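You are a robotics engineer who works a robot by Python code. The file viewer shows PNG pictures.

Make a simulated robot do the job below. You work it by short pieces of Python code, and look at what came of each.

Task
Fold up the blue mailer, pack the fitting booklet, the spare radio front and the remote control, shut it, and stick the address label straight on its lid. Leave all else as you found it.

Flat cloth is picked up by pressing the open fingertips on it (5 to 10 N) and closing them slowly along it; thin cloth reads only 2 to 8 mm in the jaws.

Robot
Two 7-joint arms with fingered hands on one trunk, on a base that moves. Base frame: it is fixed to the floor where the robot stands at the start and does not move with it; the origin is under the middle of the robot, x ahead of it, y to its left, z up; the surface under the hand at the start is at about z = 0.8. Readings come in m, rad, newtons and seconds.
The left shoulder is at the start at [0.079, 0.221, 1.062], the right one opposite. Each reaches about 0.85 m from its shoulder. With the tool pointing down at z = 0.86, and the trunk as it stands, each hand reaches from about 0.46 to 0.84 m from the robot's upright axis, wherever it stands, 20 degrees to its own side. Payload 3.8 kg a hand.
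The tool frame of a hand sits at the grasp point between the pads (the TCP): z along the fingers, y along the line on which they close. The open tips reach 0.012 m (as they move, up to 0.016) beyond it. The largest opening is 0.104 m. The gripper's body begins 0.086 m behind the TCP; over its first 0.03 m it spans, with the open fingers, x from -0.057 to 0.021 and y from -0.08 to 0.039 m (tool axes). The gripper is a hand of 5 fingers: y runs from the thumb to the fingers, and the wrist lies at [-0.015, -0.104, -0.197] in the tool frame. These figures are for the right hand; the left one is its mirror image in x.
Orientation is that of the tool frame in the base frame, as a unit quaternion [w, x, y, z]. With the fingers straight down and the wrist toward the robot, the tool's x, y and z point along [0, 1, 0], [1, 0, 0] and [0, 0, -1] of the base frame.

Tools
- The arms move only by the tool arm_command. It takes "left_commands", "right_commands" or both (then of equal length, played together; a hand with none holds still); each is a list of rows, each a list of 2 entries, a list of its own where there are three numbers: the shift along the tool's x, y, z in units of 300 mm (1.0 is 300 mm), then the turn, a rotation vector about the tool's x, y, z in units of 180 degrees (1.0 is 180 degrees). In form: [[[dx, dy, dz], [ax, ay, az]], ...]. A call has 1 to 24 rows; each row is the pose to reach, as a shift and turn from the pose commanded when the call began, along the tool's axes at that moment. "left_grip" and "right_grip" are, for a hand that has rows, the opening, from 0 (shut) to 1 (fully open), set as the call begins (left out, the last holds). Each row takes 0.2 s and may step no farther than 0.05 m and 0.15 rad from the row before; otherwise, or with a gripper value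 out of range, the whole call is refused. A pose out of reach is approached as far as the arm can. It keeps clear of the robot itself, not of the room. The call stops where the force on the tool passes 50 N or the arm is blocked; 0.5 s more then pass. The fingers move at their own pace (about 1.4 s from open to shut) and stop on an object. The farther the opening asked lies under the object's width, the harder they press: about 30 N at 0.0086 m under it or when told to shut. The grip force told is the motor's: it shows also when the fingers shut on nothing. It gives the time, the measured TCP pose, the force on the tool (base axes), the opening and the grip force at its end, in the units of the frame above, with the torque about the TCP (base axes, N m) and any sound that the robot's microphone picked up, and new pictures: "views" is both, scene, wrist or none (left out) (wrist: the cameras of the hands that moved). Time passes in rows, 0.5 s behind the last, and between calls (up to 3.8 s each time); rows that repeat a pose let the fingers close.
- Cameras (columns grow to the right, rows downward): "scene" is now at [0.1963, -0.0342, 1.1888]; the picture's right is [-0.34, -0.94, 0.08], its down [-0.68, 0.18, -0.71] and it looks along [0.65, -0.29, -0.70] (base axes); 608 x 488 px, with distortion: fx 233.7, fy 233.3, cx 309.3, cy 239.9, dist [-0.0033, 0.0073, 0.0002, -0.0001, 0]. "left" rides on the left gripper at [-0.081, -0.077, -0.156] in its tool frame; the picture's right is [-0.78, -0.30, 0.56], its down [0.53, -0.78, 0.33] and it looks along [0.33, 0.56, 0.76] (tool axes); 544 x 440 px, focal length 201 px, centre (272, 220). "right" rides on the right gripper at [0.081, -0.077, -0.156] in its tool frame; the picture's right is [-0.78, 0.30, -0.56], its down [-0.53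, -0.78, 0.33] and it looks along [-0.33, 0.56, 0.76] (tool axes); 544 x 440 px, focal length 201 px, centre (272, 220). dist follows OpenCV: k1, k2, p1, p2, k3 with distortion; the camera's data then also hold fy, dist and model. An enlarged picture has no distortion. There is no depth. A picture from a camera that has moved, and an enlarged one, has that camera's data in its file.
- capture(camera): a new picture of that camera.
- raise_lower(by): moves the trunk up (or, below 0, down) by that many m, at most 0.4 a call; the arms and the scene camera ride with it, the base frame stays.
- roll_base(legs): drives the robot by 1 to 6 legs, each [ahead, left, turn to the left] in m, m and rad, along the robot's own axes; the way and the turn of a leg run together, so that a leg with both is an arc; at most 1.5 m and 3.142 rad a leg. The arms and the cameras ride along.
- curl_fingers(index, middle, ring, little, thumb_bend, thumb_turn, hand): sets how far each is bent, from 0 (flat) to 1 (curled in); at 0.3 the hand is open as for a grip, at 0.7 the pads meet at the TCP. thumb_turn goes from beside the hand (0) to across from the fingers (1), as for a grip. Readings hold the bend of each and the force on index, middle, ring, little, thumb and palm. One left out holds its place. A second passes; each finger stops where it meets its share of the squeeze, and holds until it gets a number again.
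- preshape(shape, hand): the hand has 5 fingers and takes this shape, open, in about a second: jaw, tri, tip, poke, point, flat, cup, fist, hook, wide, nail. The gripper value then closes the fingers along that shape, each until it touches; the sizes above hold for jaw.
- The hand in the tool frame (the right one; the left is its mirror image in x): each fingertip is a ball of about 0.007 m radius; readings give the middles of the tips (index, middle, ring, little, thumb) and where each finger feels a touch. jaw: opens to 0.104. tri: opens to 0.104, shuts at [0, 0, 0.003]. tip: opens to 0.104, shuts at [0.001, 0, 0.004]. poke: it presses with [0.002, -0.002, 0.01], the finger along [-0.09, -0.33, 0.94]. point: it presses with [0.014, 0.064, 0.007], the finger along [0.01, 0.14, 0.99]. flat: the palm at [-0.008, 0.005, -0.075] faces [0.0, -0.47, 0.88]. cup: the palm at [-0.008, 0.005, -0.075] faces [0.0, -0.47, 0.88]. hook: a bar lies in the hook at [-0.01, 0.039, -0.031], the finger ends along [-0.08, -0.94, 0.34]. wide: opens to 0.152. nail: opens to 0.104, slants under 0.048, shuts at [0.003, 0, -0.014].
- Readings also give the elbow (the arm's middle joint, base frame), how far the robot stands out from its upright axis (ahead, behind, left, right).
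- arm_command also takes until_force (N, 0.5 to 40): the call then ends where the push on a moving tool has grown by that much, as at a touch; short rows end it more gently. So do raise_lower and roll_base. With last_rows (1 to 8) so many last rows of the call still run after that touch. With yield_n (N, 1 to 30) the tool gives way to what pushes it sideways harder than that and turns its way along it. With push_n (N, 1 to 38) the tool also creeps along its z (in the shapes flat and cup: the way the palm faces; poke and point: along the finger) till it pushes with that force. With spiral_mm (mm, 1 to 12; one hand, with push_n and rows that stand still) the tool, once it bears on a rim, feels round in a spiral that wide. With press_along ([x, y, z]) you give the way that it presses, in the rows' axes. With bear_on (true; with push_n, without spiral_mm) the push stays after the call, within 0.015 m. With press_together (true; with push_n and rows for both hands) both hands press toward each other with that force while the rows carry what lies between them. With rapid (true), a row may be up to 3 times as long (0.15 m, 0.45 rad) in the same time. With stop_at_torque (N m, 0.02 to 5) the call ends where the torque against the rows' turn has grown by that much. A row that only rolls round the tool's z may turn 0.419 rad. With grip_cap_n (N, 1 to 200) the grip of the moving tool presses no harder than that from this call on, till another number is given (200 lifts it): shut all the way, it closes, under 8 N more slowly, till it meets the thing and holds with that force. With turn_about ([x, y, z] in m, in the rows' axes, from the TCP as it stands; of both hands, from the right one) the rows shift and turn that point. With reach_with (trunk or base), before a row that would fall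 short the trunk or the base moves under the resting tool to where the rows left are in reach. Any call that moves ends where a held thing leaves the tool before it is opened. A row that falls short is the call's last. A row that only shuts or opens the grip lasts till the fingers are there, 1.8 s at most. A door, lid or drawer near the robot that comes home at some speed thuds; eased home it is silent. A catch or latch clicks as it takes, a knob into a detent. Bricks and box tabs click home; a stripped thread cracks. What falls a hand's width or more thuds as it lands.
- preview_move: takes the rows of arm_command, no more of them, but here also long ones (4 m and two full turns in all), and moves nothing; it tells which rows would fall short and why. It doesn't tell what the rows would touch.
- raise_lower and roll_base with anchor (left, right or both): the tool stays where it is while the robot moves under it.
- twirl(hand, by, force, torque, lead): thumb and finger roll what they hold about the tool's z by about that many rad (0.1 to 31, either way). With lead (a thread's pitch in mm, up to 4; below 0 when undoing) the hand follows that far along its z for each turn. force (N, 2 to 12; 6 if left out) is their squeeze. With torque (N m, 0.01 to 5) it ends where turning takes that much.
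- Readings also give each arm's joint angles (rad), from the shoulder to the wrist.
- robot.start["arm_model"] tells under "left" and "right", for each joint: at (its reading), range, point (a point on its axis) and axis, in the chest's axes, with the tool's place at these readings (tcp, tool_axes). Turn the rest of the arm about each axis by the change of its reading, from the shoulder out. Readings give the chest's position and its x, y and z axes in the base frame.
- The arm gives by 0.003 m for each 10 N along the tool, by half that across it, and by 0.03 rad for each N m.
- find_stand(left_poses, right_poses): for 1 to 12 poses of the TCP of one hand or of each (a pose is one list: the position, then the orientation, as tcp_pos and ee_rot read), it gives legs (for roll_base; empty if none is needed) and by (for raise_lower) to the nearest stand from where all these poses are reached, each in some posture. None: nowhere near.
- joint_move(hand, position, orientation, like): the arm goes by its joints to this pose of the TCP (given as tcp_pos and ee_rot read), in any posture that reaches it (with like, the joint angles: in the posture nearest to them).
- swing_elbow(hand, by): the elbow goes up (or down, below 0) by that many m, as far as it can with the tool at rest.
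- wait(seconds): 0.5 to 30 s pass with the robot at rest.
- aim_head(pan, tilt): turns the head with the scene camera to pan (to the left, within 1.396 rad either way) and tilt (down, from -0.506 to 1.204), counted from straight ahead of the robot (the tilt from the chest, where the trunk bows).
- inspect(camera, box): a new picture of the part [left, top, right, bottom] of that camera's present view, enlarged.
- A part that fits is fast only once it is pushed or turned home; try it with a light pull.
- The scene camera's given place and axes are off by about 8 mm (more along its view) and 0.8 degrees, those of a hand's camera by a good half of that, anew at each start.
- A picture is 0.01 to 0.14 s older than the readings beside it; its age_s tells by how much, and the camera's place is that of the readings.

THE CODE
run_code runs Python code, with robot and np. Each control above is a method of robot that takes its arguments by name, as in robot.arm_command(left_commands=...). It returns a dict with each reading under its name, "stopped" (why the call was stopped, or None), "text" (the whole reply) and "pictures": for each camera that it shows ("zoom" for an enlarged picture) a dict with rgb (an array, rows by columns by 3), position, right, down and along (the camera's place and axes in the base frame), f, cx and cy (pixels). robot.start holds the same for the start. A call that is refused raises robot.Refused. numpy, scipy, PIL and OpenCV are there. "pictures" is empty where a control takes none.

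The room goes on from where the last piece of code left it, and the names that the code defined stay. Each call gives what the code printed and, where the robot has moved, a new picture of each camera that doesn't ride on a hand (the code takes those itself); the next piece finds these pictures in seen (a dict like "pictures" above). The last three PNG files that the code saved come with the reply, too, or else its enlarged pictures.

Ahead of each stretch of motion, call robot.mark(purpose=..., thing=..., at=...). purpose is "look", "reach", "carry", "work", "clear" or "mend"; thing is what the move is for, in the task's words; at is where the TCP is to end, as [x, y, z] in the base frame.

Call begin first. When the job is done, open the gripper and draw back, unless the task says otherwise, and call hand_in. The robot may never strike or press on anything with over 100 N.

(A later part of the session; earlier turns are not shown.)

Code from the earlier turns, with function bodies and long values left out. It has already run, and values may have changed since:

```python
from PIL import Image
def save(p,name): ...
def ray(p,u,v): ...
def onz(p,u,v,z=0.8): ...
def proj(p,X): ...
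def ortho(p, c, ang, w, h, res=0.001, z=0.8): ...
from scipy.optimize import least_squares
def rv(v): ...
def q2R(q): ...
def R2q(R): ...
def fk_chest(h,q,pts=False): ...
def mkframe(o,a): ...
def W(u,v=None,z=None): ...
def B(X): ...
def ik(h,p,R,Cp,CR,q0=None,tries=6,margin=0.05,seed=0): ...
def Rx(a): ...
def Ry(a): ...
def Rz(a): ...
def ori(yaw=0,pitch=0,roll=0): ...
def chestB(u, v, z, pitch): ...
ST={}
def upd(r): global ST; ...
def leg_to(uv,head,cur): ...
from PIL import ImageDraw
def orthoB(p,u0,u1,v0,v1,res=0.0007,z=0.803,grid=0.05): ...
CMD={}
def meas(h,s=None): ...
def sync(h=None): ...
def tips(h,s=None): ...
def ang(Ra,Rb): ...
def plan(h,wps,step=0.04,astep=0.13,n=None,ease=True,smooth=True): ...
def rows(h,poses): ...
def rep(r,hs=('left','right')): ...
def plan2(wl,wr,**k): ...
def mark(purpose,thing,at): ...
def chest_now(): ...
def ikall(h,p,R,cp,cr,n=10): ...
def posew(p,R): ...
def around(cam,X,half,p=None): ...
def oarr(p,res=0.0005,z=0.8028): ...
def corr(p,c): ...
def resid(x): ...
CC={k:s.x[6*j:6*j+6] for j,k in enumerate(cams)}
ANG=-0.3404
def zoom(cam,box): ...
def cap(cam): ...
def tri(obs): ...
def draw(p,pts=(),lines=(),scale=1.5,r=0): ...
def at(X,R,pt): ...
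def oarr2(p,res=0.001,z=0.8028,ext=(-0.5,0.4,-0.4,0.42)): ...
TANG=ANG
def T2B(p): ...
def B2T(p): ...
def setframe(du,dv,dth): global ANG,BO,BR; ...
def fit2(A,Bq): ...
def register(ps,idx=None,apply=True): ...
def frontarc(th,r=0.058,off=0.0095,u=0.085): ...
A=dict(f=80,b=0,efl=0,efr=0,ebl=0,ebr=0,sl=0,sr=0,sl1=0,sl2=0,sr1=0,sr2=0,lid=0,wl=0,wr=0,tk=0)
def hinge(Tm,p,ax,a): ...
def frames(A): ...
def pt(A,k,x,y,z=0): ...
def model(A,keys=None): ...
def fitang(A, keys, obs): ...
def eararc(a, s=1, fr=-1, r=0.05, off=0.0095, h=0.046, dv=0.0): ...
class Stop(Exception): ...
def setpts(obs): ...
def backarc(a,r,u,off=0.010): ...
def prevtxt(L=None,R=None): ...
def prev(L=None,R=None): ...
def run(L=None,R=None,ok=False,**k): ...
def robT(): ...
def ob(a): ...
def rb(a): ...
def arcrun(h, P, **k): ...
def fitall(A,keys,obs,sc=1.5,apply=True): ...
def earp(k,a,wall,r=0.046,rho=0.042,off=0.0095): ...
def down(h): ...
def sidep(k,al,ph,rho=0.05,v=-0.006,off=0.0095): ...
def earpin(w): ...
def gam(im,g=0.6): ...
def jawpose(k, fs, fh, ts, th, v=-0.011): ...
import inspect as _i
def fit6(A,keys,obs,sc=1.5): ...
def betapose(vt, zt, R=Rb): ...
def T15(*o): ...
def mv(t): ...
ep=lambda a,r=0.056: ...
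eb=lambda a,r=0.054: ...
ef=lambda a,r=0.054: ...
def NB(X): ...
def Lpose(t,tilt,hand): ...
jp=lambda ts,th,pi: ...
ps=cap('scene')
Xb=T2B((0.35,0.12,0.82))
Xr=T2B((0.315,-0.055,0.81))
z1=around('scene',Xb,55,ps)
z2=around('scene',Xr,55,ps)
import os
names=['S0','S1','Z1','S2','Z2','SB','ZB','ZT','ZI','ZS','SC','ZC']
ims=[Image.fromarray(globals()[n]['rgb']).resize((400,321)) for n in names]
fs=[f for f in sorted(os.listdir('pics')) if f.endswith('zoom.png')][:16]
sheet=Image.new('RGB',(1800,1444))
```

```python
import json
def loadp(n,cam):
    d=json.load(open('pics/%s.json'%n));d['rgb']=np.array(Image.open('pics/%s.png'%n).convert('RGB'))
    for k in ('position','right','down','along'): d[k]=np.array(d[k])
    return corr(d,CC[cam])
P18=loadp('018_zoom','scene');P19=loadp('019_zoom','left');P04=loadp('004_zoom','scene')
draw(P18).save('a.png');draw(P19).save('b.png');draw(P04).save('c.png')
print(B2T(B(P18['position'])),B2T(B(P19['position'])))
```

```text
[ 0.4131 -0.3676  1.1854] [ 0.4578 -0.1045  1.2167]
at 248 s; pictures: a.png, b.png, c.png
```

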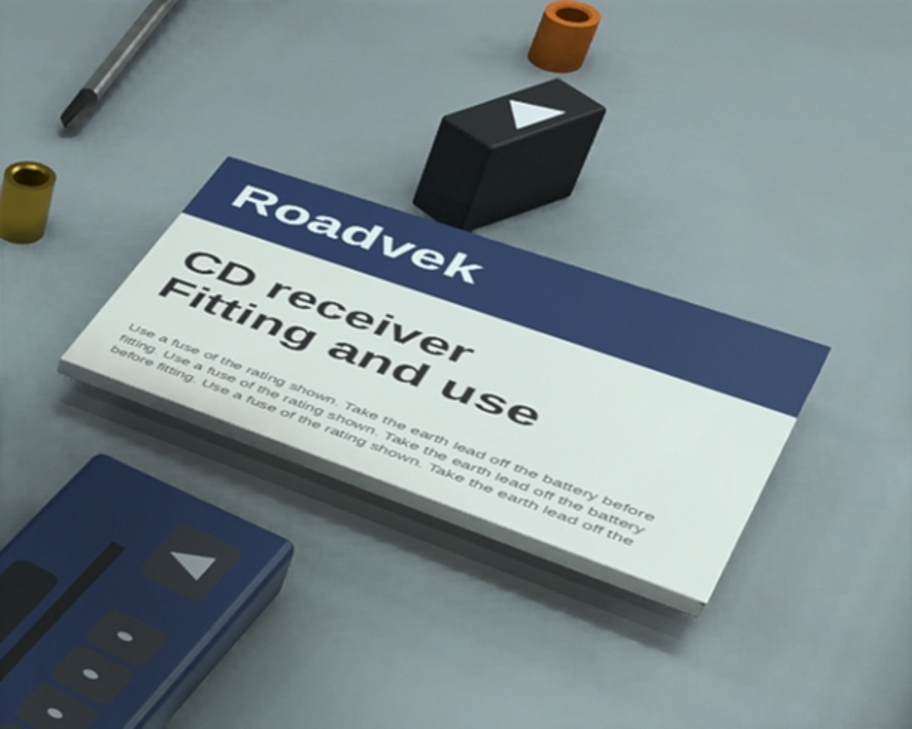

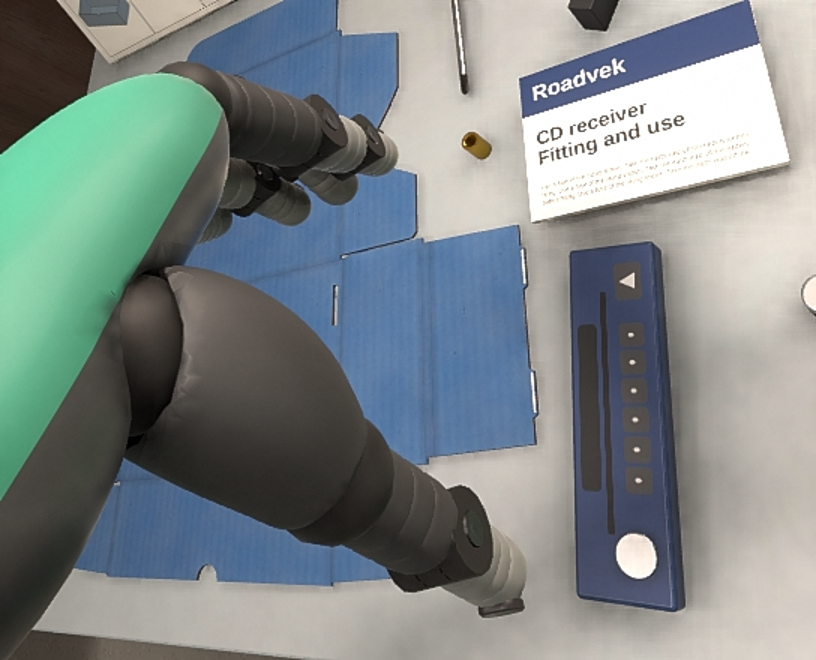

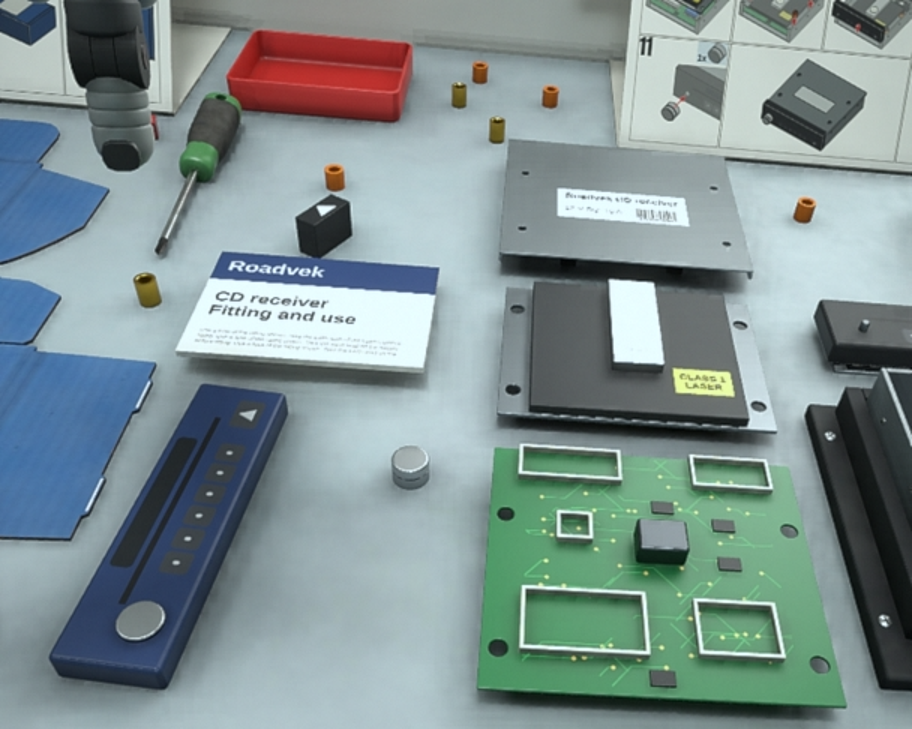

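```python
def TT(*o):
    X,e=T15(*o);return np.round(B2T(X),4),e
print('bk FL',TT((P18,62,360),(P19,531,219),(P04,177,351),(z1,350,489),(z2,204,74)))
print('bk FL bottom',TT((P18,58,371),(z1,350,498)))
print('bk FR',TT((P18,707,602),(P19,790,160),(P04,425,367)))
print('bk BL',TT((P18,228,156),(P19,519,77),(P04,221,252)))
print('bk BR',TT((P18,831,348),(P19,749,0),(P04,438,268)))
print('rf FL',TT((P19,577,594),(P04,52,660),(z2,551,635)))
print('rf FR',TT((P19,676,609),(P04,164,675),(z2,740,652)))
print('rf BL',TT((P19,570,252),(P04,202,384),(z2,298,130),(P18,99,454)))
print('rf BR',TT((P19,653,242),(P04,286,393),(P18,292,543)))
print('rf knob',TT((P19,636,555),(P04,141,620),(z2,644,565)))
for nm,(u,v) in dict(a=(442,119),b=(560,79),c=(605,109),d=(489,147)).items(): print('conn top',B2T(B(onz(P18,u/1.5,v/1.5,0.822))))
print('conn foot',[B2T(B(onz(P18,u/1.5,v/1.5,0.80))) for u,v in ((414,202),(468,229),(571,195))])
print('conn',TT((P18,489,147),(P04,315,227)))
print('CD mech', [B2T(B(onz(P04,u/1.5,v/1.5,0.81))) for u,v in ((506,288),(499,413))])
```

```text
bk FL (array([0.2826, 0.0611, 0.8195]), [1.1, 1.7, 1.6, 1.0, 1.7])
bk FL bottom (array([0.2821, 0.0574, 0.8182]), [0.5, 0.5])
bk FR (array([0.4304, 0.0614, 0.8204]), [1.4, 0.5, 1.7])
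bk BL (array([0.2813, 0.1672, 0.8188]), [0.6, 0.3, 0.5])
bk BR (array([0.4296, 0.1637, 0.8212]), [0.6, 0.2, 0.6])
rf FL (array([ 0.2889, -0.1429,  0.816 ]), [1.4, 0.8, 1.0])
rf FR (array([ 0.3383, -0.1473,  0.8155]), [1.5, 1.2, 0.8])
rf BL (array([0.3043, 0.0362, 0.8178]), [0.8, 1.1, 1.2, 1.3])
rf BR (array([0.3526, 0.0337, 0.8169]), [0.7, 1.7, 1.9])
rf knob (array([ 0.323 , -0.1244,  0.821 ]), [0.7, 0.8, 1.3])
conn top [0.3228 0.2094 0.822 ]
conn top [0.3425 0.2454 0.822 ]
conn top [0.3567 0.2368 0.822 ]
conn top [0.3373 0.2028 0.822 ]
conn foot [array([0.3246, 0.2004, 0.8   ]), array([0.3407, 0.1958, 0.8   ]), array([0.3582, 0.2261, 0.8   ])]
conn (array([0.3357, 0.215 , 0.8137]), [0.5, 0.5])
CD mech [array([0.4777, 0.162 , 0.81  ]), array([0.4788, 0.037 , 0.81  ])]
at 248 s; pictures: none, as the robot has not moved
```

```python
def TB(X): return T2B(X)
def oriT(yaw=0,pitch=0,roll=0): return Rz(-np.degrees(ANG-TANG))@ori(yaw,pitch,roll)
sync()
pL,RL=CMD['left'];pR,RR=CMD['right']
# first the short lift, both at once
mark('clear','blue mailer',pR+[0,0,0.03])
PL=plan('left',[(pL+[0,0,0.035],RL)],n=2,ease=False);PR=plan('right',[(pR+[0.004,0,0.03],RR)],n=2,ease=False)
r=run(L=PL,R=PR,lg=0.62,rg=0.55,ok=True,quiet=True);print(r['stopped']);sync()
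BK=np.array([0.359,0.1135,0.818])
wl=[(CMD['left'][0]*[1,1,0]+[-0.002,-0.003,0.90],None),(TB((-0.32,-0.12,0.95)),oriT(-70,0)),(TB((-0.51,-0.20,0.97)),oriT(-35,15))]
wr=[(TB((0.09,-0.06,0.94)),oriT(60,3)),(TB((0.16,0.04,0.94)),oriT(20,0)),(TB((BK[0]-0.18,0.10,0.92)),oriT(0,0))]
PL,PR=plan2(wl,wr);print(len(PL),prevtxt(PL,PR))
mark('reach','fitting booklet',TB(BK))
r=run(L=PL,R=PR)
zs0=around('scene',(0,0,0.86),110);gam(draw(zs0,lines=model(A,['base','f','b'])),0.8).save('a.png')
```

```text
None
14 every row is in reach
t 252.9 stopped: None
  left tcp [-0.3955 -0.1282  0.9689] err [-1.2 -0.9 -1.1] 0.009 F [ 0.1  0.4 -0.3] gap 0.0638 gf 0.1 ff [0.0, 0.0, 0.1, 0.1, 0.0, 0.0]
  right tcp [0.2928 0.1705 0.9198] err [-2.6 -0.6 -0.2] 0.006 F [-0.2 -0.8 -0.5] gap 0.0566 gf 0.0 ff [0.1, 0.0, 0.0, 0.1, 0.0, 0.0]
  > left joints allow a turn about the tool's z of: [2.967, -0.698]
  > right joints allow a turn about the tool's z of: [1.92, -1.222]
at 253 s; pictures: scene, a.png
```

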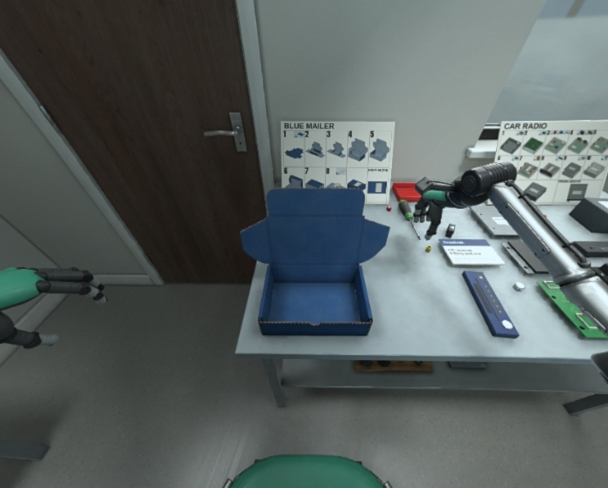

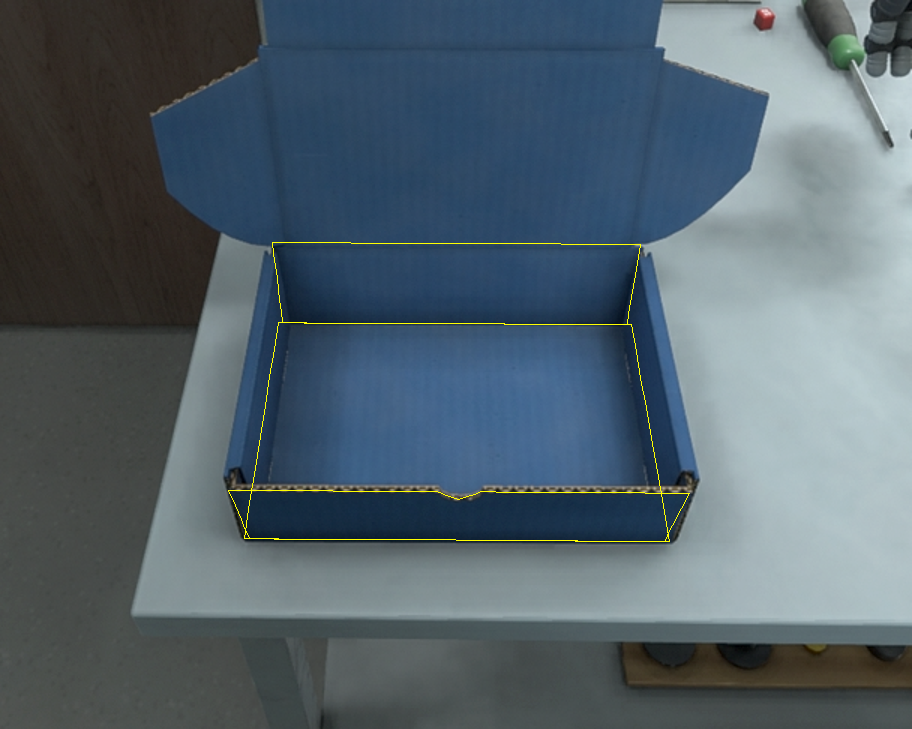

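```python
A.update(sr=90,sr1=85,sr2=95,sl1=85,sl2=95,efr=90,ebr=90)
obs=[(zs0,692,490,'f',115,-144.5),(zs0,459,498,'f',0,-134),(zs0,231,488,'f',-115,-144.5),(zs0,246,540,'base',-118,-75),(zs0,673,542,'base',118,-75),(zs0,768,94,'wr',168.5,259),(zs0,151,114,'wl',-168.5,259),(zs0,699,476,'sr',189,-75),(zs0,224,475,'sl',-189,-75),(zs0,651,254,'sr',189,75),(zs0,264,253,'sl',-189,75)]
fitall(A,['f','b','wl','wr'],obs)
r=upd(robot.roll_base(legs=[[0.0,-0.18,0.0]]));print(r['stopped']);sync();print(robT())
r=upd(robot.preshape(shape='wide',hand='right'));rep(r);print(ST['right_fingertips'])
pr=cap('right');zr=around('right',TB(BK),90,pr);draw(zr).save('a.png')
zs=around('scene',TB(BK),50);draw(zs).save('b.png')
```

```text
[1.2 0.1 0.1] {'f': 84.1, 'b': 85.7, 'wl': 15.3, 'wr': -3.2} res mm [-0.2  0.2  1.  -0.2  0.3  0.1  0.2  0.3 -0.5  0.4 -1.   0.4  0.1 -0.  -1.8  1.   1.7  0.4 -1.4 -0.7  2.2 -1. ]
box in table frame [-0.1147 -0.0717] 0.22317266489064036
None
(array([ 0.0483, -0.5332,  0.    ]), np.float64(0.3093972093706423))
t 255.8 stopped: None
  left tcp [-0.2174 -0.1308  0.9678] err [-1.  -1.9 -1.2] 0.003 F [-0.4 -0.1 -0.2] gap 0.0638 gf 0.0 ff [0.0, 0.1, 0.1, 0.0, 0.0, 0.1]
  right tcp [0.4701 0.1695 0.9203] err [-2.8  0.2  1.1] 0.002 F [-0.3  0.1  0.2] gap 0.1478 gf 0.0 ff [0.1, 0.0, 0.1, 0.1, 0.0, 0.0]
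[[0.0055, 0.0815, -0.0135], [-0.0109, 0.0799, -0.0117], [-0.0269, 0.08, -0.0142], [-0.0439, 0.0728, -0.0323], [-0.0006, -0.0833, -0.0136]]
at 256 s; pictures: scene, a.png, b.png
```

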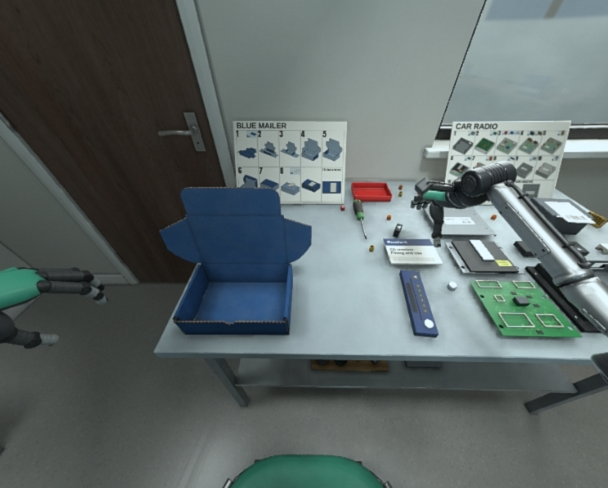

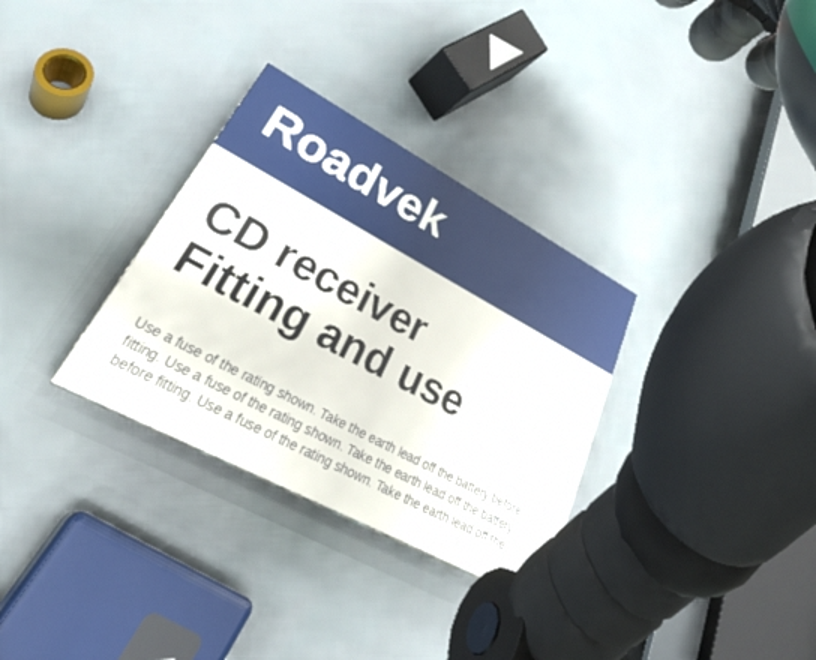

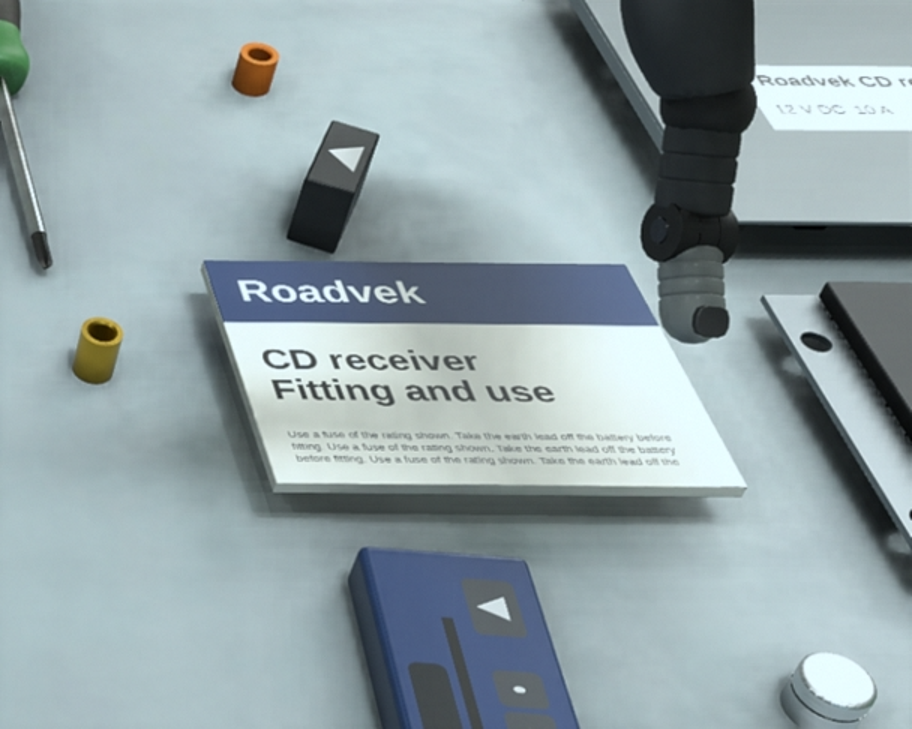

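```python
print('FL',TT((zr,52,382),(zs,276,484)),'BL',TT((zr,269,63),(zs,205,261)),'BR',TT((zr,636,296),(zs,626,265)))
print('FR',B2T(B(onz(zs,747/1.5,487/1.5,0.820))))
print('conn',TT((zr,436,120),(zs,332,252)),TT((zr,451,91),(zs,352,195)))
print('radio',TT((zr,79,513),(zs,362,549)),TT((zr,250,602),(zs,526,561)))
print(ST['right_fingertips'],ST['right_finger_gap'])
```

```text
FL (array([0.2828, 0.0599, 0.8202]), [0.5, 0.5]) BL (array([0.283 , 0.1635, 0.8216]), [0.8, 0.8]) BR (array([0.4304, 0.1641, 0.8199]), [1.0, 1.0])
FR [0.4313 0.0601 0.82  ]
conn (array([0.3405, 0.1919, 0.8004]), [0.5, 0.5]) (array([0.333 , 0.179 , 0.8398]), [1.7, 1.7])
radio (array([0.3045, 0.0372, 0.8159]), [0.7, 0.7]) (array([0.3526, 0.0331, 0.8157]), [1.6, 1.6])
[[0.0055, 0.0815, -0.0135], [-0.0109, 0.0799, -0.0117], [-0.0269, 0.08, -0.0142], [-0.0439, 0.0728, -0.0323], [-0.0006, -0.0833, -0.0136]] 0.1478
at 256 s; pictures: none, as the robot has not moved
```

```python
G=TB((0.359,0.1128,0.819));Rg=oriT(0,0)
mark('reach','fitting booklet',G)
r=run(R=plan('right',[(G+[0,0,0.05],Rg),(G+[0,0,0.022],Rg)],step=0.025),rg=0.785,grip_cap_n=15,quiet=True)
print(ST['right_fingertips'],ST['right_finger_gap']);print([np.round(B2T(t),4) for t in tips('right')])
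assert 0.114<ST['right_finger_gap']<0.126
r=run(R=plan('right',[(G,Rg)],n=3),quiet=True)
r=run(R=[(G,Rg)]*3,rg=0.0,ok=True)
print(ST['right_fingertips']);print([np.round(B2T(t),4) for t in tips('right')])
zr=around('right',TB(BK),130);draw(zr).save('a.png')
zs=around('scene',TB(BK),50);draw(zs).save('b.png')
```

```text
[[0.0054, 0.0667, -0.0011], [-0.0111, 0.0665, -0.001], [-0.0269, 0.0681, -0.0048], [-0.0427, 0.0637, -0.0247], [0.0002, -0.0666, -0.004]] 0.1194
[array([0.3505, 0.1805, 0.8439]), array([0.367 , 0.1804, 0.8439]), array([0.3828, 0.1821, 0.8477]), array([0.3985, 0.1778, 0.8677]), array([0.3563, 0.0472, 0.8472])]
t 260.5 stopped: None
  left tcp [-0.2174 -0.1311  0.9679] err [-1.  -2.3 -1.1] 0.003 F [0.1 0.6 1. ] gap 0.0638 gf 0.1 ff [0.0, 0.0, 0.0, 0.1, 0.1, 0.0]
  right tcp [0.4721 0.1832 0.8224] err [-2.3  0.6  3.4] 0.007 F [ 0.7 -0.3  0.8] gap 0.0949 gf 14.7 ff [6.1, 3.7, 2.8, 0.0, 13.3, 0.1]
  > right_touch: [[0.0068, 0.0507, -0.0003], [-0.0113, 0.0513, 0.003], [-0.0265, 0.0497, 0.0004], -, [0.0008, -0.0538, 0.0023]]
  > right joints allow a turn about the tool's z of: [1.571, -1.047]
[[0.0058, 0.0573, 0.0031], [-0.0107, 0.0565, 0.0043], [-0.0281, 0.0547, 0.0002], [-0.0433, 0.0509, -0.0156], [0.0005, -0.059, 0.0026]]
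[array([0.3506, 0.1706, 0.8191]), array([0.3671, 0.1699, 0.8179]), array([0.3845, 0.1682, 0.822 ]), array([0.3997, 0.1645, 0.8379]), array([0.3565, 0.0543, 0.82  ])]
at 260 s; pictures: scene, a.png, b.png
```

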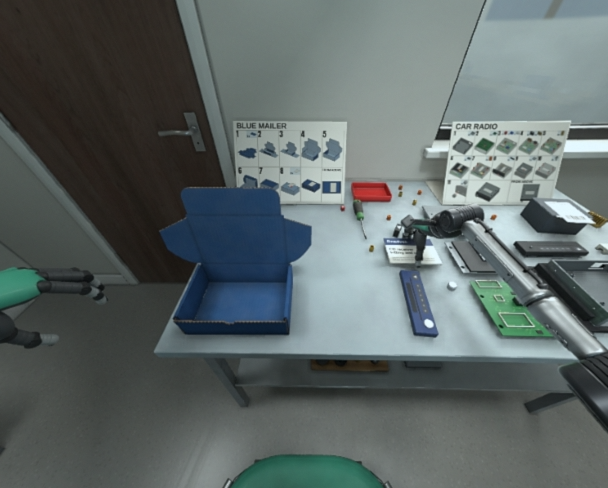

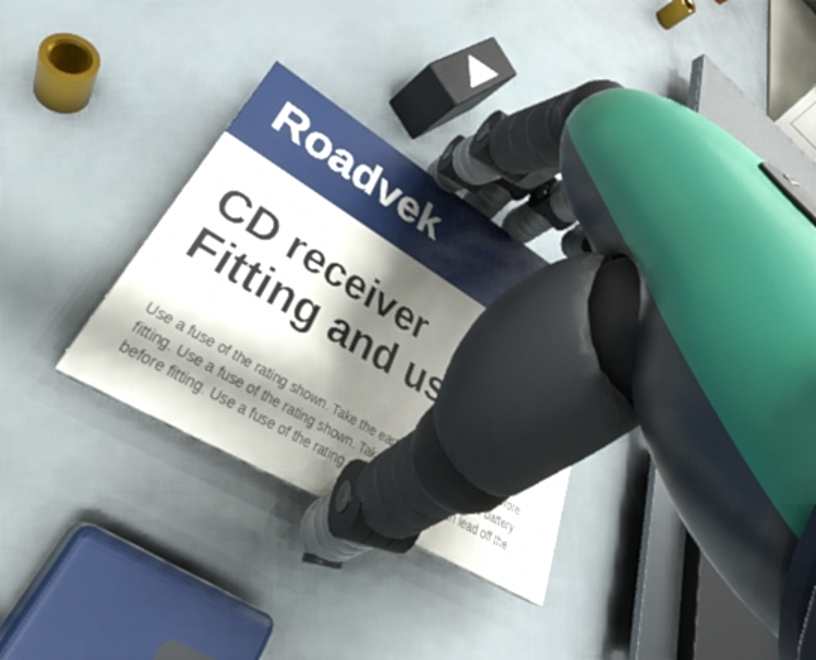

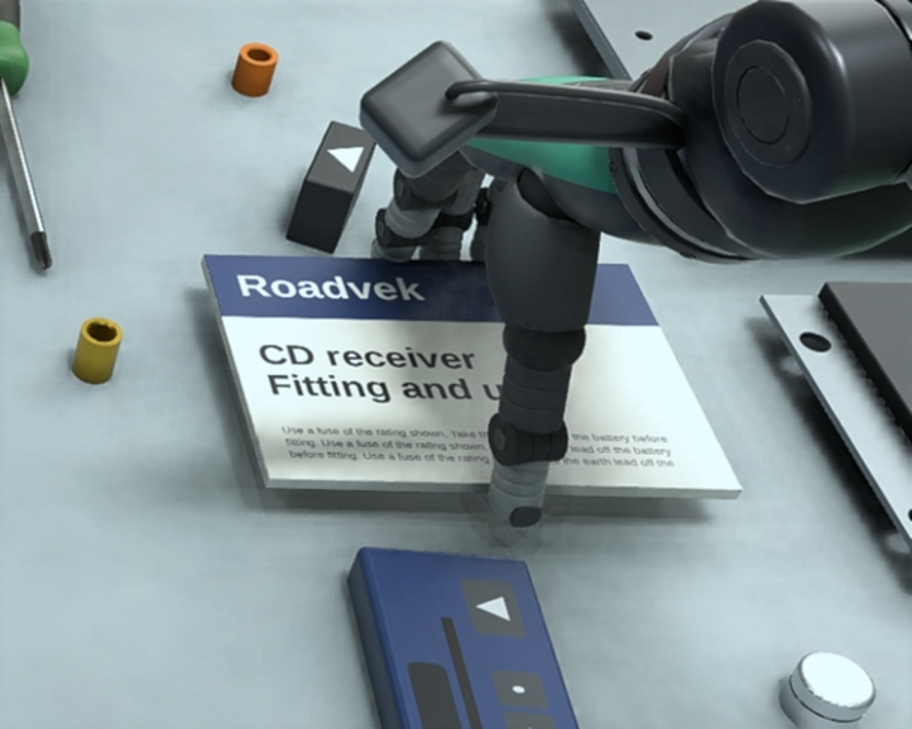

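```python
sync('right');p,R=CMD['right'];R0=ori(0,0)
D=np.array([0.0,-0.001,0.8155])
mark('carry','fitting booklet',D)
P=plan('right',[(p+[0,0,0.012],R)],n=1)+[(p+[0,-0.002,0.035],R)]
CM=CMD['right'];CMD['right']=P[-1]
P+=plan('right',[(p+[-0.04,-0.05,0.085],R0),(np.array([0.28,0.0,0.915]),R0),(np.array([0.10,-0.008,0.915]),R0),(np.array([0.0,-0.003,0.905]),R0)],step=0.04,ease=True)[0:]
CMD['right']=CM
r=run(R=P)
zr=around('right',(0,0,0.85),150);draw(zr,lines=model(A,['base','f','b'])).save('a.png')
zs=around('scene',(0,0,0.86),80);draw(zs,lines=model(A,['base','f','b'])).save('b.png')
```

```text
t 264.0 stopped: stopped in row 16 (right hand): the held thing left the tool; the commanded pose is now the measured one
  left tcp [-0.2165 -0.1297  0.9685] err [-0.1 -0.9 -0.5] 0.0 F [ 1.3  0.5 -1. ] gap 0.0638 gf 0.1 ff [0.1, 0.0, 0.1, 0.1, 0.0, 0.1]
  right tcp [ 0.1298 -0.005   0.9121] err [129.8  -2.    7.1] 0.007 F [-0.1 -0.3 -0.4] gap 0.0826 gf 0.0 ff [0.0, 0.1, 0.0, 0.1, 0.0, 0.1]
  > right joints allow a turn about the tool's z of: [0.349, -4.014]
  > stopped in row 16 (right hand): the held thing left the tool; the commanded pose is now the measured one
Traceback (most recent call last):
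  File "code153", line 8, in <module>
    r=run(R=P)
  File "code49", line 15, in run
    if r['stopped'] and not (ok or 'until_force' in k): sync();raise Stop(r['stopped'])
                                                               ^^^^^^^^^^^^^^^^^^^^^^^^
Stop: stopped in row 16 (right hand): the held thing left the tool; the commanded pose is now the measured one
at 264 s; pictures: scene
```

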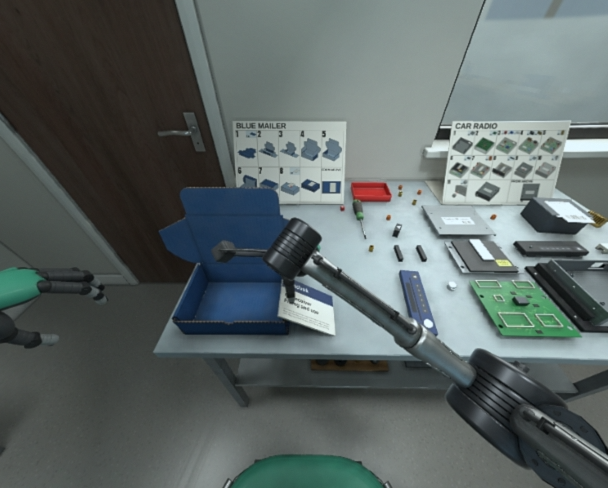

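```python
print(r['text'][-300:] if 'heard' in r['text'] else '');print(ST['right_fingertips'])
zs=around('scene',(0.13,0,0.84),65);gam(draw(zs,lines=model(A,['base','f'])),0.8).save('a.png')
pr=cap('right');zr=around('right',(0.15,-0.01,0.84),130,pr);gam(draw(zr),0.8).save('b.png')
pl=cap('left');gam(draw(pl),0.8).save('c.png')
```

```text
[[0.0062, 0.0471, 0.0057], [-0.0109, 0.0401, 0.0043], [-0.0286, 0.046, -0.0003], [-0.0426, 0.0498, -0.015], [0.0, -0.0458, 0.0029]]
at 268 s; pictures: a.png, b.png, c.png
```

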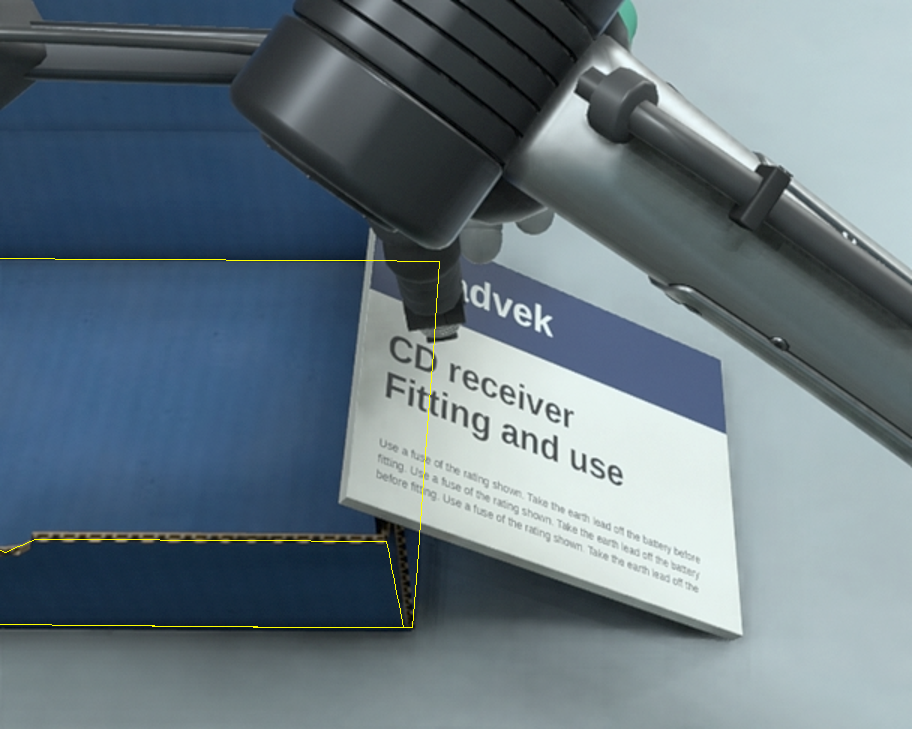

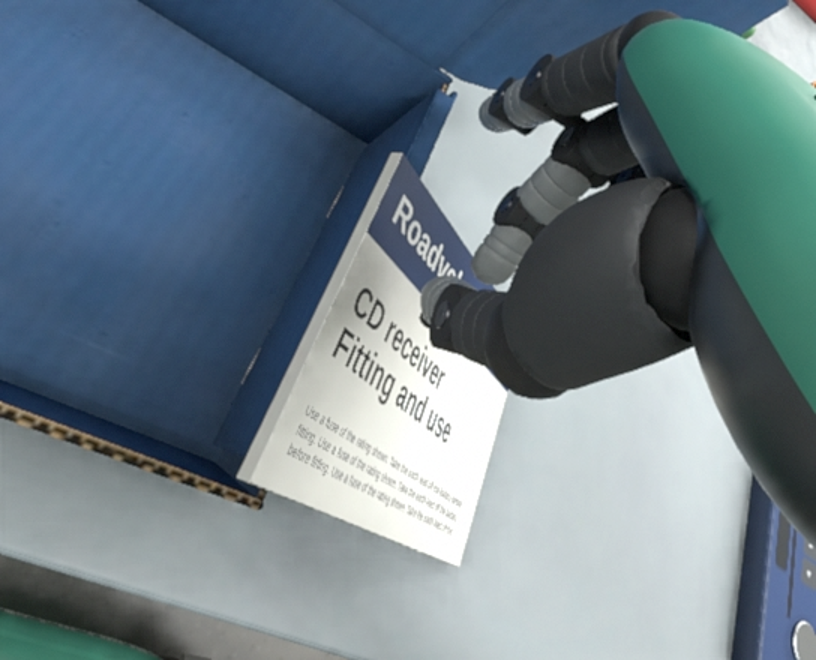

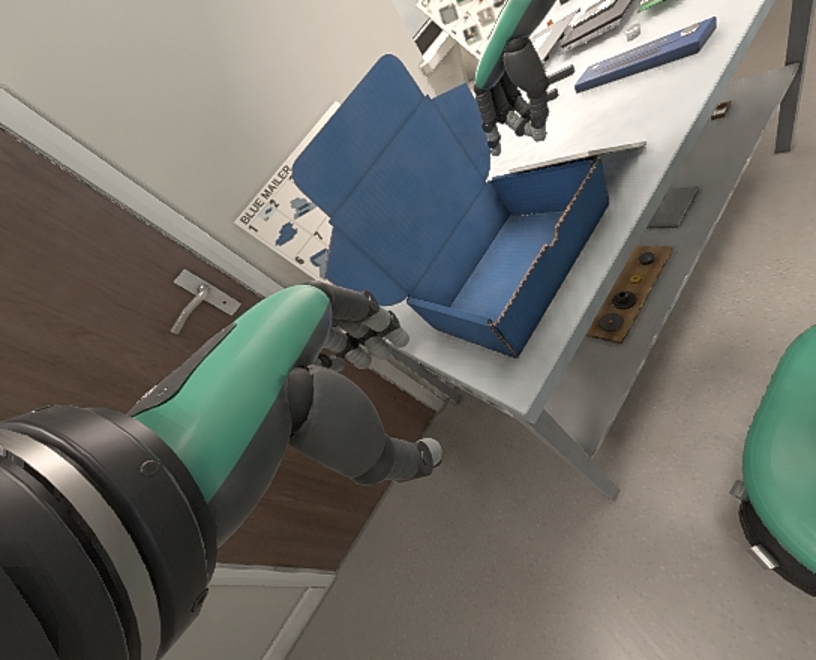

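```python
FL,e1=T15((zs,345,497),(zr,252,483));FR,e2=T15((zs,742,633),(zr,460,565));print(FL,e1,FR,e2,np.linalg.norm(FL-FR))
def fitrect(obs,x0,L=0.148,Wd=0.105):
    cs={'FL':(-L/2,-Wd/2),'FR':(L/2,-Wd/2),'BL':(-L/2,Wd/2),'BR':(L/2,Wd/2)}
    def f(x):
        M=Rz(x[3])@Ry(x[4])@Rx(x[5]);out=[]
        for p,u,v,k in obs:
            Q=W(x[:3]/1000+M@np.array([*cs[k],0]))
            out+=list((proj(p,Q)[0]-[(u+.5)/1.5-.5,(v+.5)/1.5-.5])/p['f']*abs((Q-p['position'])@p['along'])*1000)
        return out
    s=least_squares(f,x0);print(np.round(s.x,1),np.round(s.fun,1));return s.x[:3]/1000,Rz(s.x[3])@Ry(s.x[4])@Rx(s.x[5])
cB,MB=fitrect([(zs,345,497,'FL'),(zs,742,633,'FR'),(zs,721,359,'BR'),(zr,252,483,'FL'),(zr,460,565,'FR'),(zr,402,153,'BL')],[165,-15,845,0,33,0])
for k in ((-.074,-.0525),(.074,-.0525),(-.074,.0525),(.074,.0525)): print(cB+MB@[*k,0])
r=robot.capture(camera='right');print(r['text'][:300])
```

```text
[ 0.1041 -0.0769  0.8894] [0.3, 0.3] [ 0.2254 -0.0751  0.8019] [0.1, 0.1] 0.1496043650785889
[164.6 -23.4 844.7   0.4  35.1   0. ] [ 0.8  0.4  0.2  0.2 -0.6 -0.3 -0.4 -0.6  0.   0.6  0.3 -0.3]
[ 0.1044 -0.0763  0.8872]
[ 0.2255 -0.0755  0.8022]
[0.1038 0.0287 0.8873]
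[0.2249 0.0295 0.8022]
taken
at 270 s; pictures: none, as the robot has not moved
```

```python
sync('right');p,R=CMD['right']
nB=MB@[0,0,1.];Rg=MB@ori(0,0);G=cB-0.009*nB
mark('mend','fitting booklet',G)
P=plan('right',[(p+[0.025,-0.014,0.0],Ry(12)@ori(0,0)),(G+0.04*nB,Rg)],step=0.02,astep=0.1)
r=run(R=P,rg=0.80,grip_cap_n=7,hold=1,quiet=True)
if ST['right_finger_gap']<0.116: r=run(R=[CMD['right']],rg=0.80,quiet=True)
print(ST['right_finger_gap'],ST['right_fingertips']);assert ST['right_finger_gap']>0.116
r=run(R=plan('right',[(G,Rg)],n=4));print((tips('right')-cB)@MB)
r=run(R=[(G,Rg)]*3,rg=0.0,ok=True);print((tips('right')-cB)@MB)
zs=around('scene',(0.13,0,0.84),65);gam(draw(zs,lines=model(A,['base','f'])),0.8).save('a.png')
zr=around('right',G,130);gam(draw(zr),0.8).save('b.png')
```

```text
0.1212 [[0.0061, 0.0668, -0.0025], [-0.0112, 0.0684, -0.0013], [-0.0274, 0.0685, -0.0049], [-0.0425, 0.0645, -0.025], [0.0, -0.0683, -0.0024]]
t 273.1 stopped: None
  left tcp [-0.2181 -0.1293  0.9687] err [-1.5  0.4  0.2] 0.003 F [0.2 0.6 0.2] gap 0.0638 gf 0.0 ff [0.0, 0.0, 0.0, 0.1, 0.0, 0.1]
  right tcp [ 0.1566 -0.0245  0.8374] err [-2.8 -1.1  0.1] 0.006 F [-0.   0.4  0. ] gap 0.1215 gf 0.0 ff [0.0, 0.0, 0.1, 0.0, 0.0, 0.0]
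  > right joints allow a turn about the tool's z of: [1.396, -0.698]
[[-0.0087  0.0657 -0.0081]
 [ 0.0086  0.0674 -0.0092]
 [ 0.0247  0.0675 -0.0056]
 [ 0.0398  0.0636  0.0146]
 [-0.0021 -0.0689 -0.007 ]]
t 274.6 stopped: None
  left tcp [-0.218  -0.1293  0.9686] err [-1.4  0.5  0.1] 0.003 F [-0.5  0.5  0.7] gap 0.0638 gf 0.1 ff [0.0, 0.0, 0.0, 0.1, 0.1, 0.0]
  right tcp [ 0.1591 -0.0239  0.8367] err [-0.4 -0.4 -0.6] 0.006 F [ 0.8 -0.1  1.9] gap 0.1033 gf 0.2 ff [3.7, 0.7, 0.2, 0.1, 3.8, 0.1]
  > right_touch: [[0.0066, 0.0466, -0.0094], [-0.0109, 0.0463, -0.0048], -, -, [0.0013, -0.0586, -0.0116]]
  > right joints allow a turn about the tool's z of: [1.396, -0.698]
[[-0.0064  0.0598 -0.0124]
 [ 0.0107  0.0477 -0.0135]
 [ 0.0276  0.0513 -0.0095]
 [ 0.0427  0.0538  0.0085]
 [ 0.0009 -0.0668 -0.008 ]]
at 275 s; pictures: scene, a.png, b.png
```

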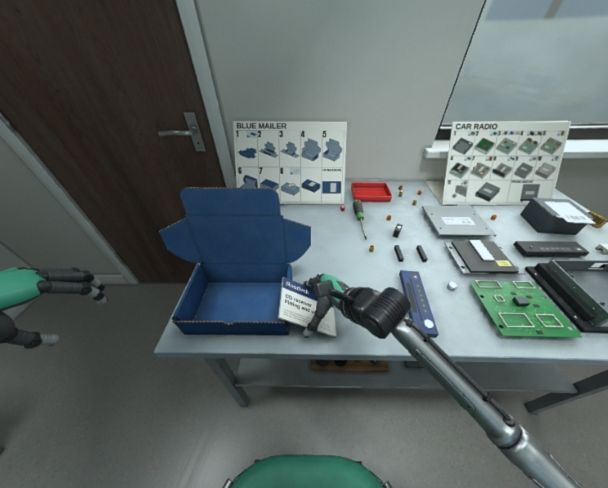

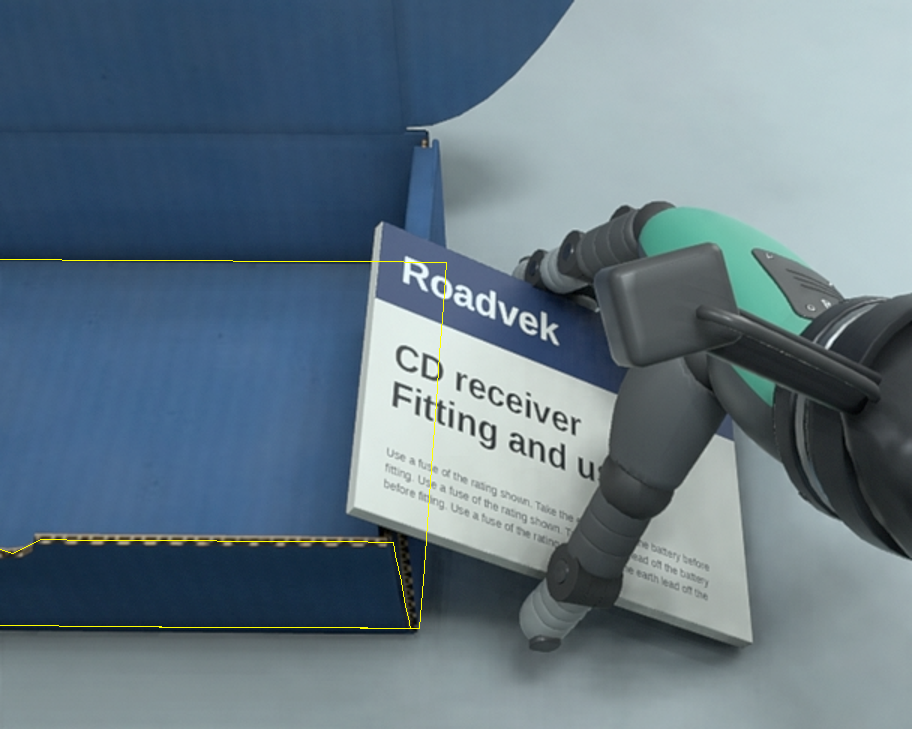

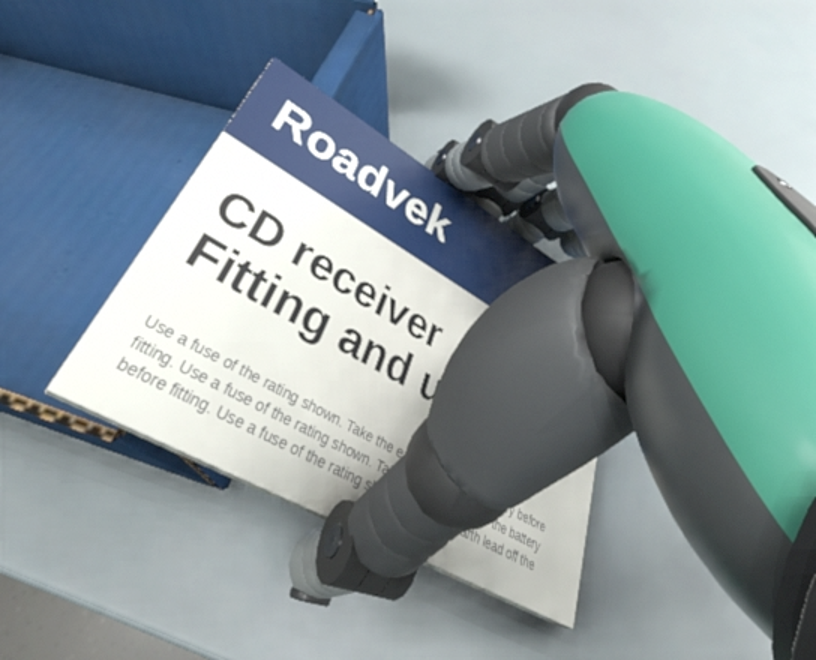

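```python
p,R=CMD['right'];R0=ori(0,0)
D=np.array([0.0,0.0015,0.822])
mark('carry','fitting booklet',D)
r=run(R=plan('right',[(p+0.006*nB+[0,0,0.004],R),(p+0.018*nB+[0,0,0.016],Ry(-4)@R)],n=3,ease=False));print(ST['right_fingertips'])
ff=ST['right_finger forces'];assert ff[4]>3
tp=r['text'].split('right_touch: ')[1].split('\n')[0];print(tp)
zr=around('right',meas('right')[0],130);gam(draw(zr),0.8).save('b.png')
```

```text
t 276.3 stopped: None
  left tcp [-0.218  -0.1292  0.9686] err [-1.5  0.5  0.1] 0.003 F [-0.5  0.2  0.3] gap 0.0638 gf 0.0 ff [0.1, 0.0, 0.0, 0.1, 0.0, 0.0]
  right tcp [ 0.1681 -0.0256  0.8681] err [-1.7 -2.2  0. ] 0.005 F [-0.6 -0.2 -0.5] gap 0.1026 gf 7.6 ff [4.5, 5.3, 2.1, 0.0, 12.0, 0.0]
  > right_touch: [[0.0073, 0.0503, -0.0083], [-0.011, 0.0492, -0.0045], [-0.0291, 0.0505, -0.008], -, [0.0013, -0.0545, -0.0106]]
  > right joints allow a turn about the tool's z of: [1.047, -3.84]
[[0.0061, 0.0596, 0.0029], [-0.0115, 0.049, 0.0047], [-0.0277, 0.0534, -0.0004], [-0.0431, 0.0597, -0.021], [-0.0004, -0.0616, 0.0]]
[[0.0073, 0.0503, -0.0083], [-0.011, 0.0492, -0.0045], [-0.0291, 0.0505, -0.008], -, [0.0013, -0.0545, -0.0106]]
at 276 s; pictures: scene, b.png
```

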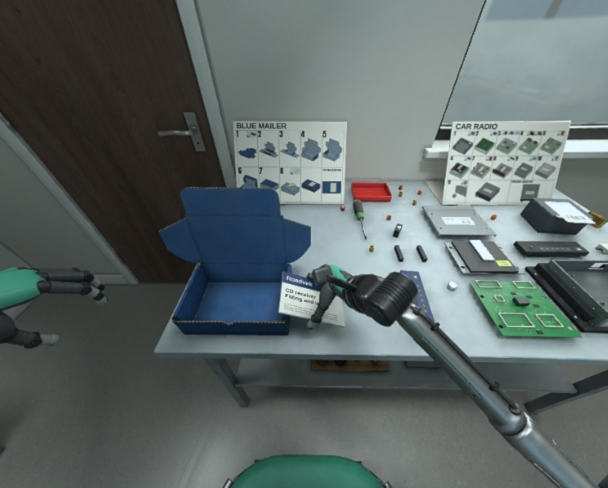

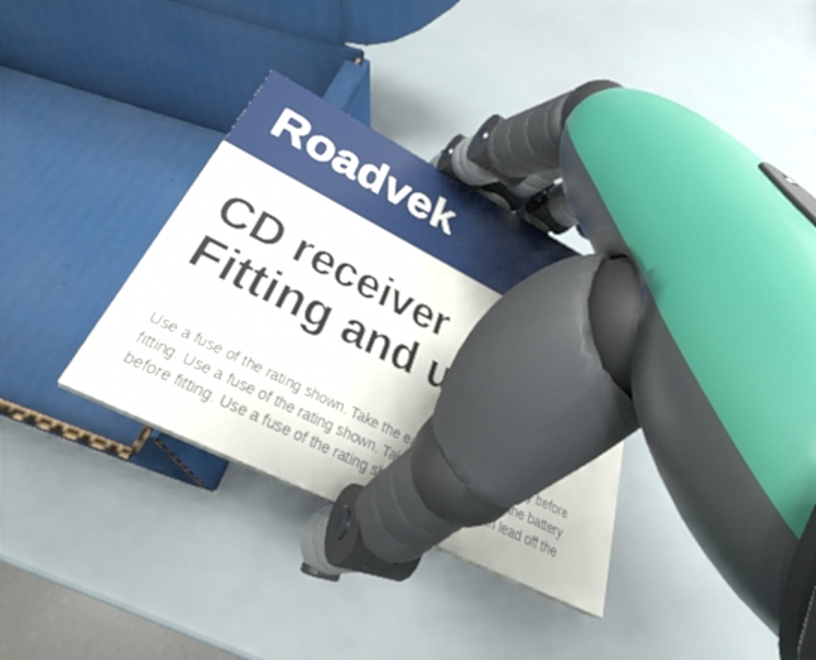

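```python
D=np.array([0.001,0.0015,0.818])
P=plan('right',[(np.array([0.155,-0.015,0.900]),Ry(17)@R0),(np.array([0.085,-0.002,0.908]),Ry(3)@R0),(np.array([0.012,0.001,0.895]),R0),(np.array([0.001,0.0015,0.87]),R0),(D+[0,0,0.012],R0)],step=0.028,astep=0.1)
r=run(R=P);print(ST['right_fingertips']);print(tips('right'))
zs=around('scene',(0,0,0.84),70);gam(draw(zs,lines=model(A,['base','f'])),0.8).save('a.png')
zr=around('right',(0,0,0.82),170);gam(draw(zr,lines=model(A,['base'])),0.8).save('b.png')
```

```text
t 279.2 stopped: None
  left tcp [-0.2182 -0.1292  0.9685] err [-1.7  0.6  0. ] 0.003 F [ 0.6  0.  -0.5] gap 0.0638 gf 0.0 ff [0.1, 0.0, 0.0, 0.1, 0.0, 0.0]
  right tcp [ 0.0004 -0.0007  0.8284] err [-0.6 -2.2 -1.6] 0.008 F [ 0.8 -0.1  0. ] gap 0.1028 gf 6.7 ff [4.6, 3.9, 2.0, 0.0, 10.8, 0.1]
  > right_touch: [[0.0057, 0.0502, -0.0076], [-0.0097, 0.0485, -0.005], [-0.0279, 0.0488, -0.0082], -, [0.0006, -0.0561, -0.0104]]
  > right joints allow a turn about the tool's z of: [0.698, -2.269]
[[0.006, 0.0577, 0.0028], [-0.0115, 0.049, 0.0047], [-0.0288, 0.0522, -0.0004], [-0.0431, 0.0597, -0.021], [0.0007, -0.062, 0.0004]]
[[-0.0056  0.057   0.8256]
 [ 0.0119  0.0483  0.8239]
 [ 0.0292  0.0515  0.8291]
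 [ 0.0433  0.059   0.8498]
 [-0.0003 -0.0627  0.8279]]
at 279 s; pictures: scene, a.png, b.png
```

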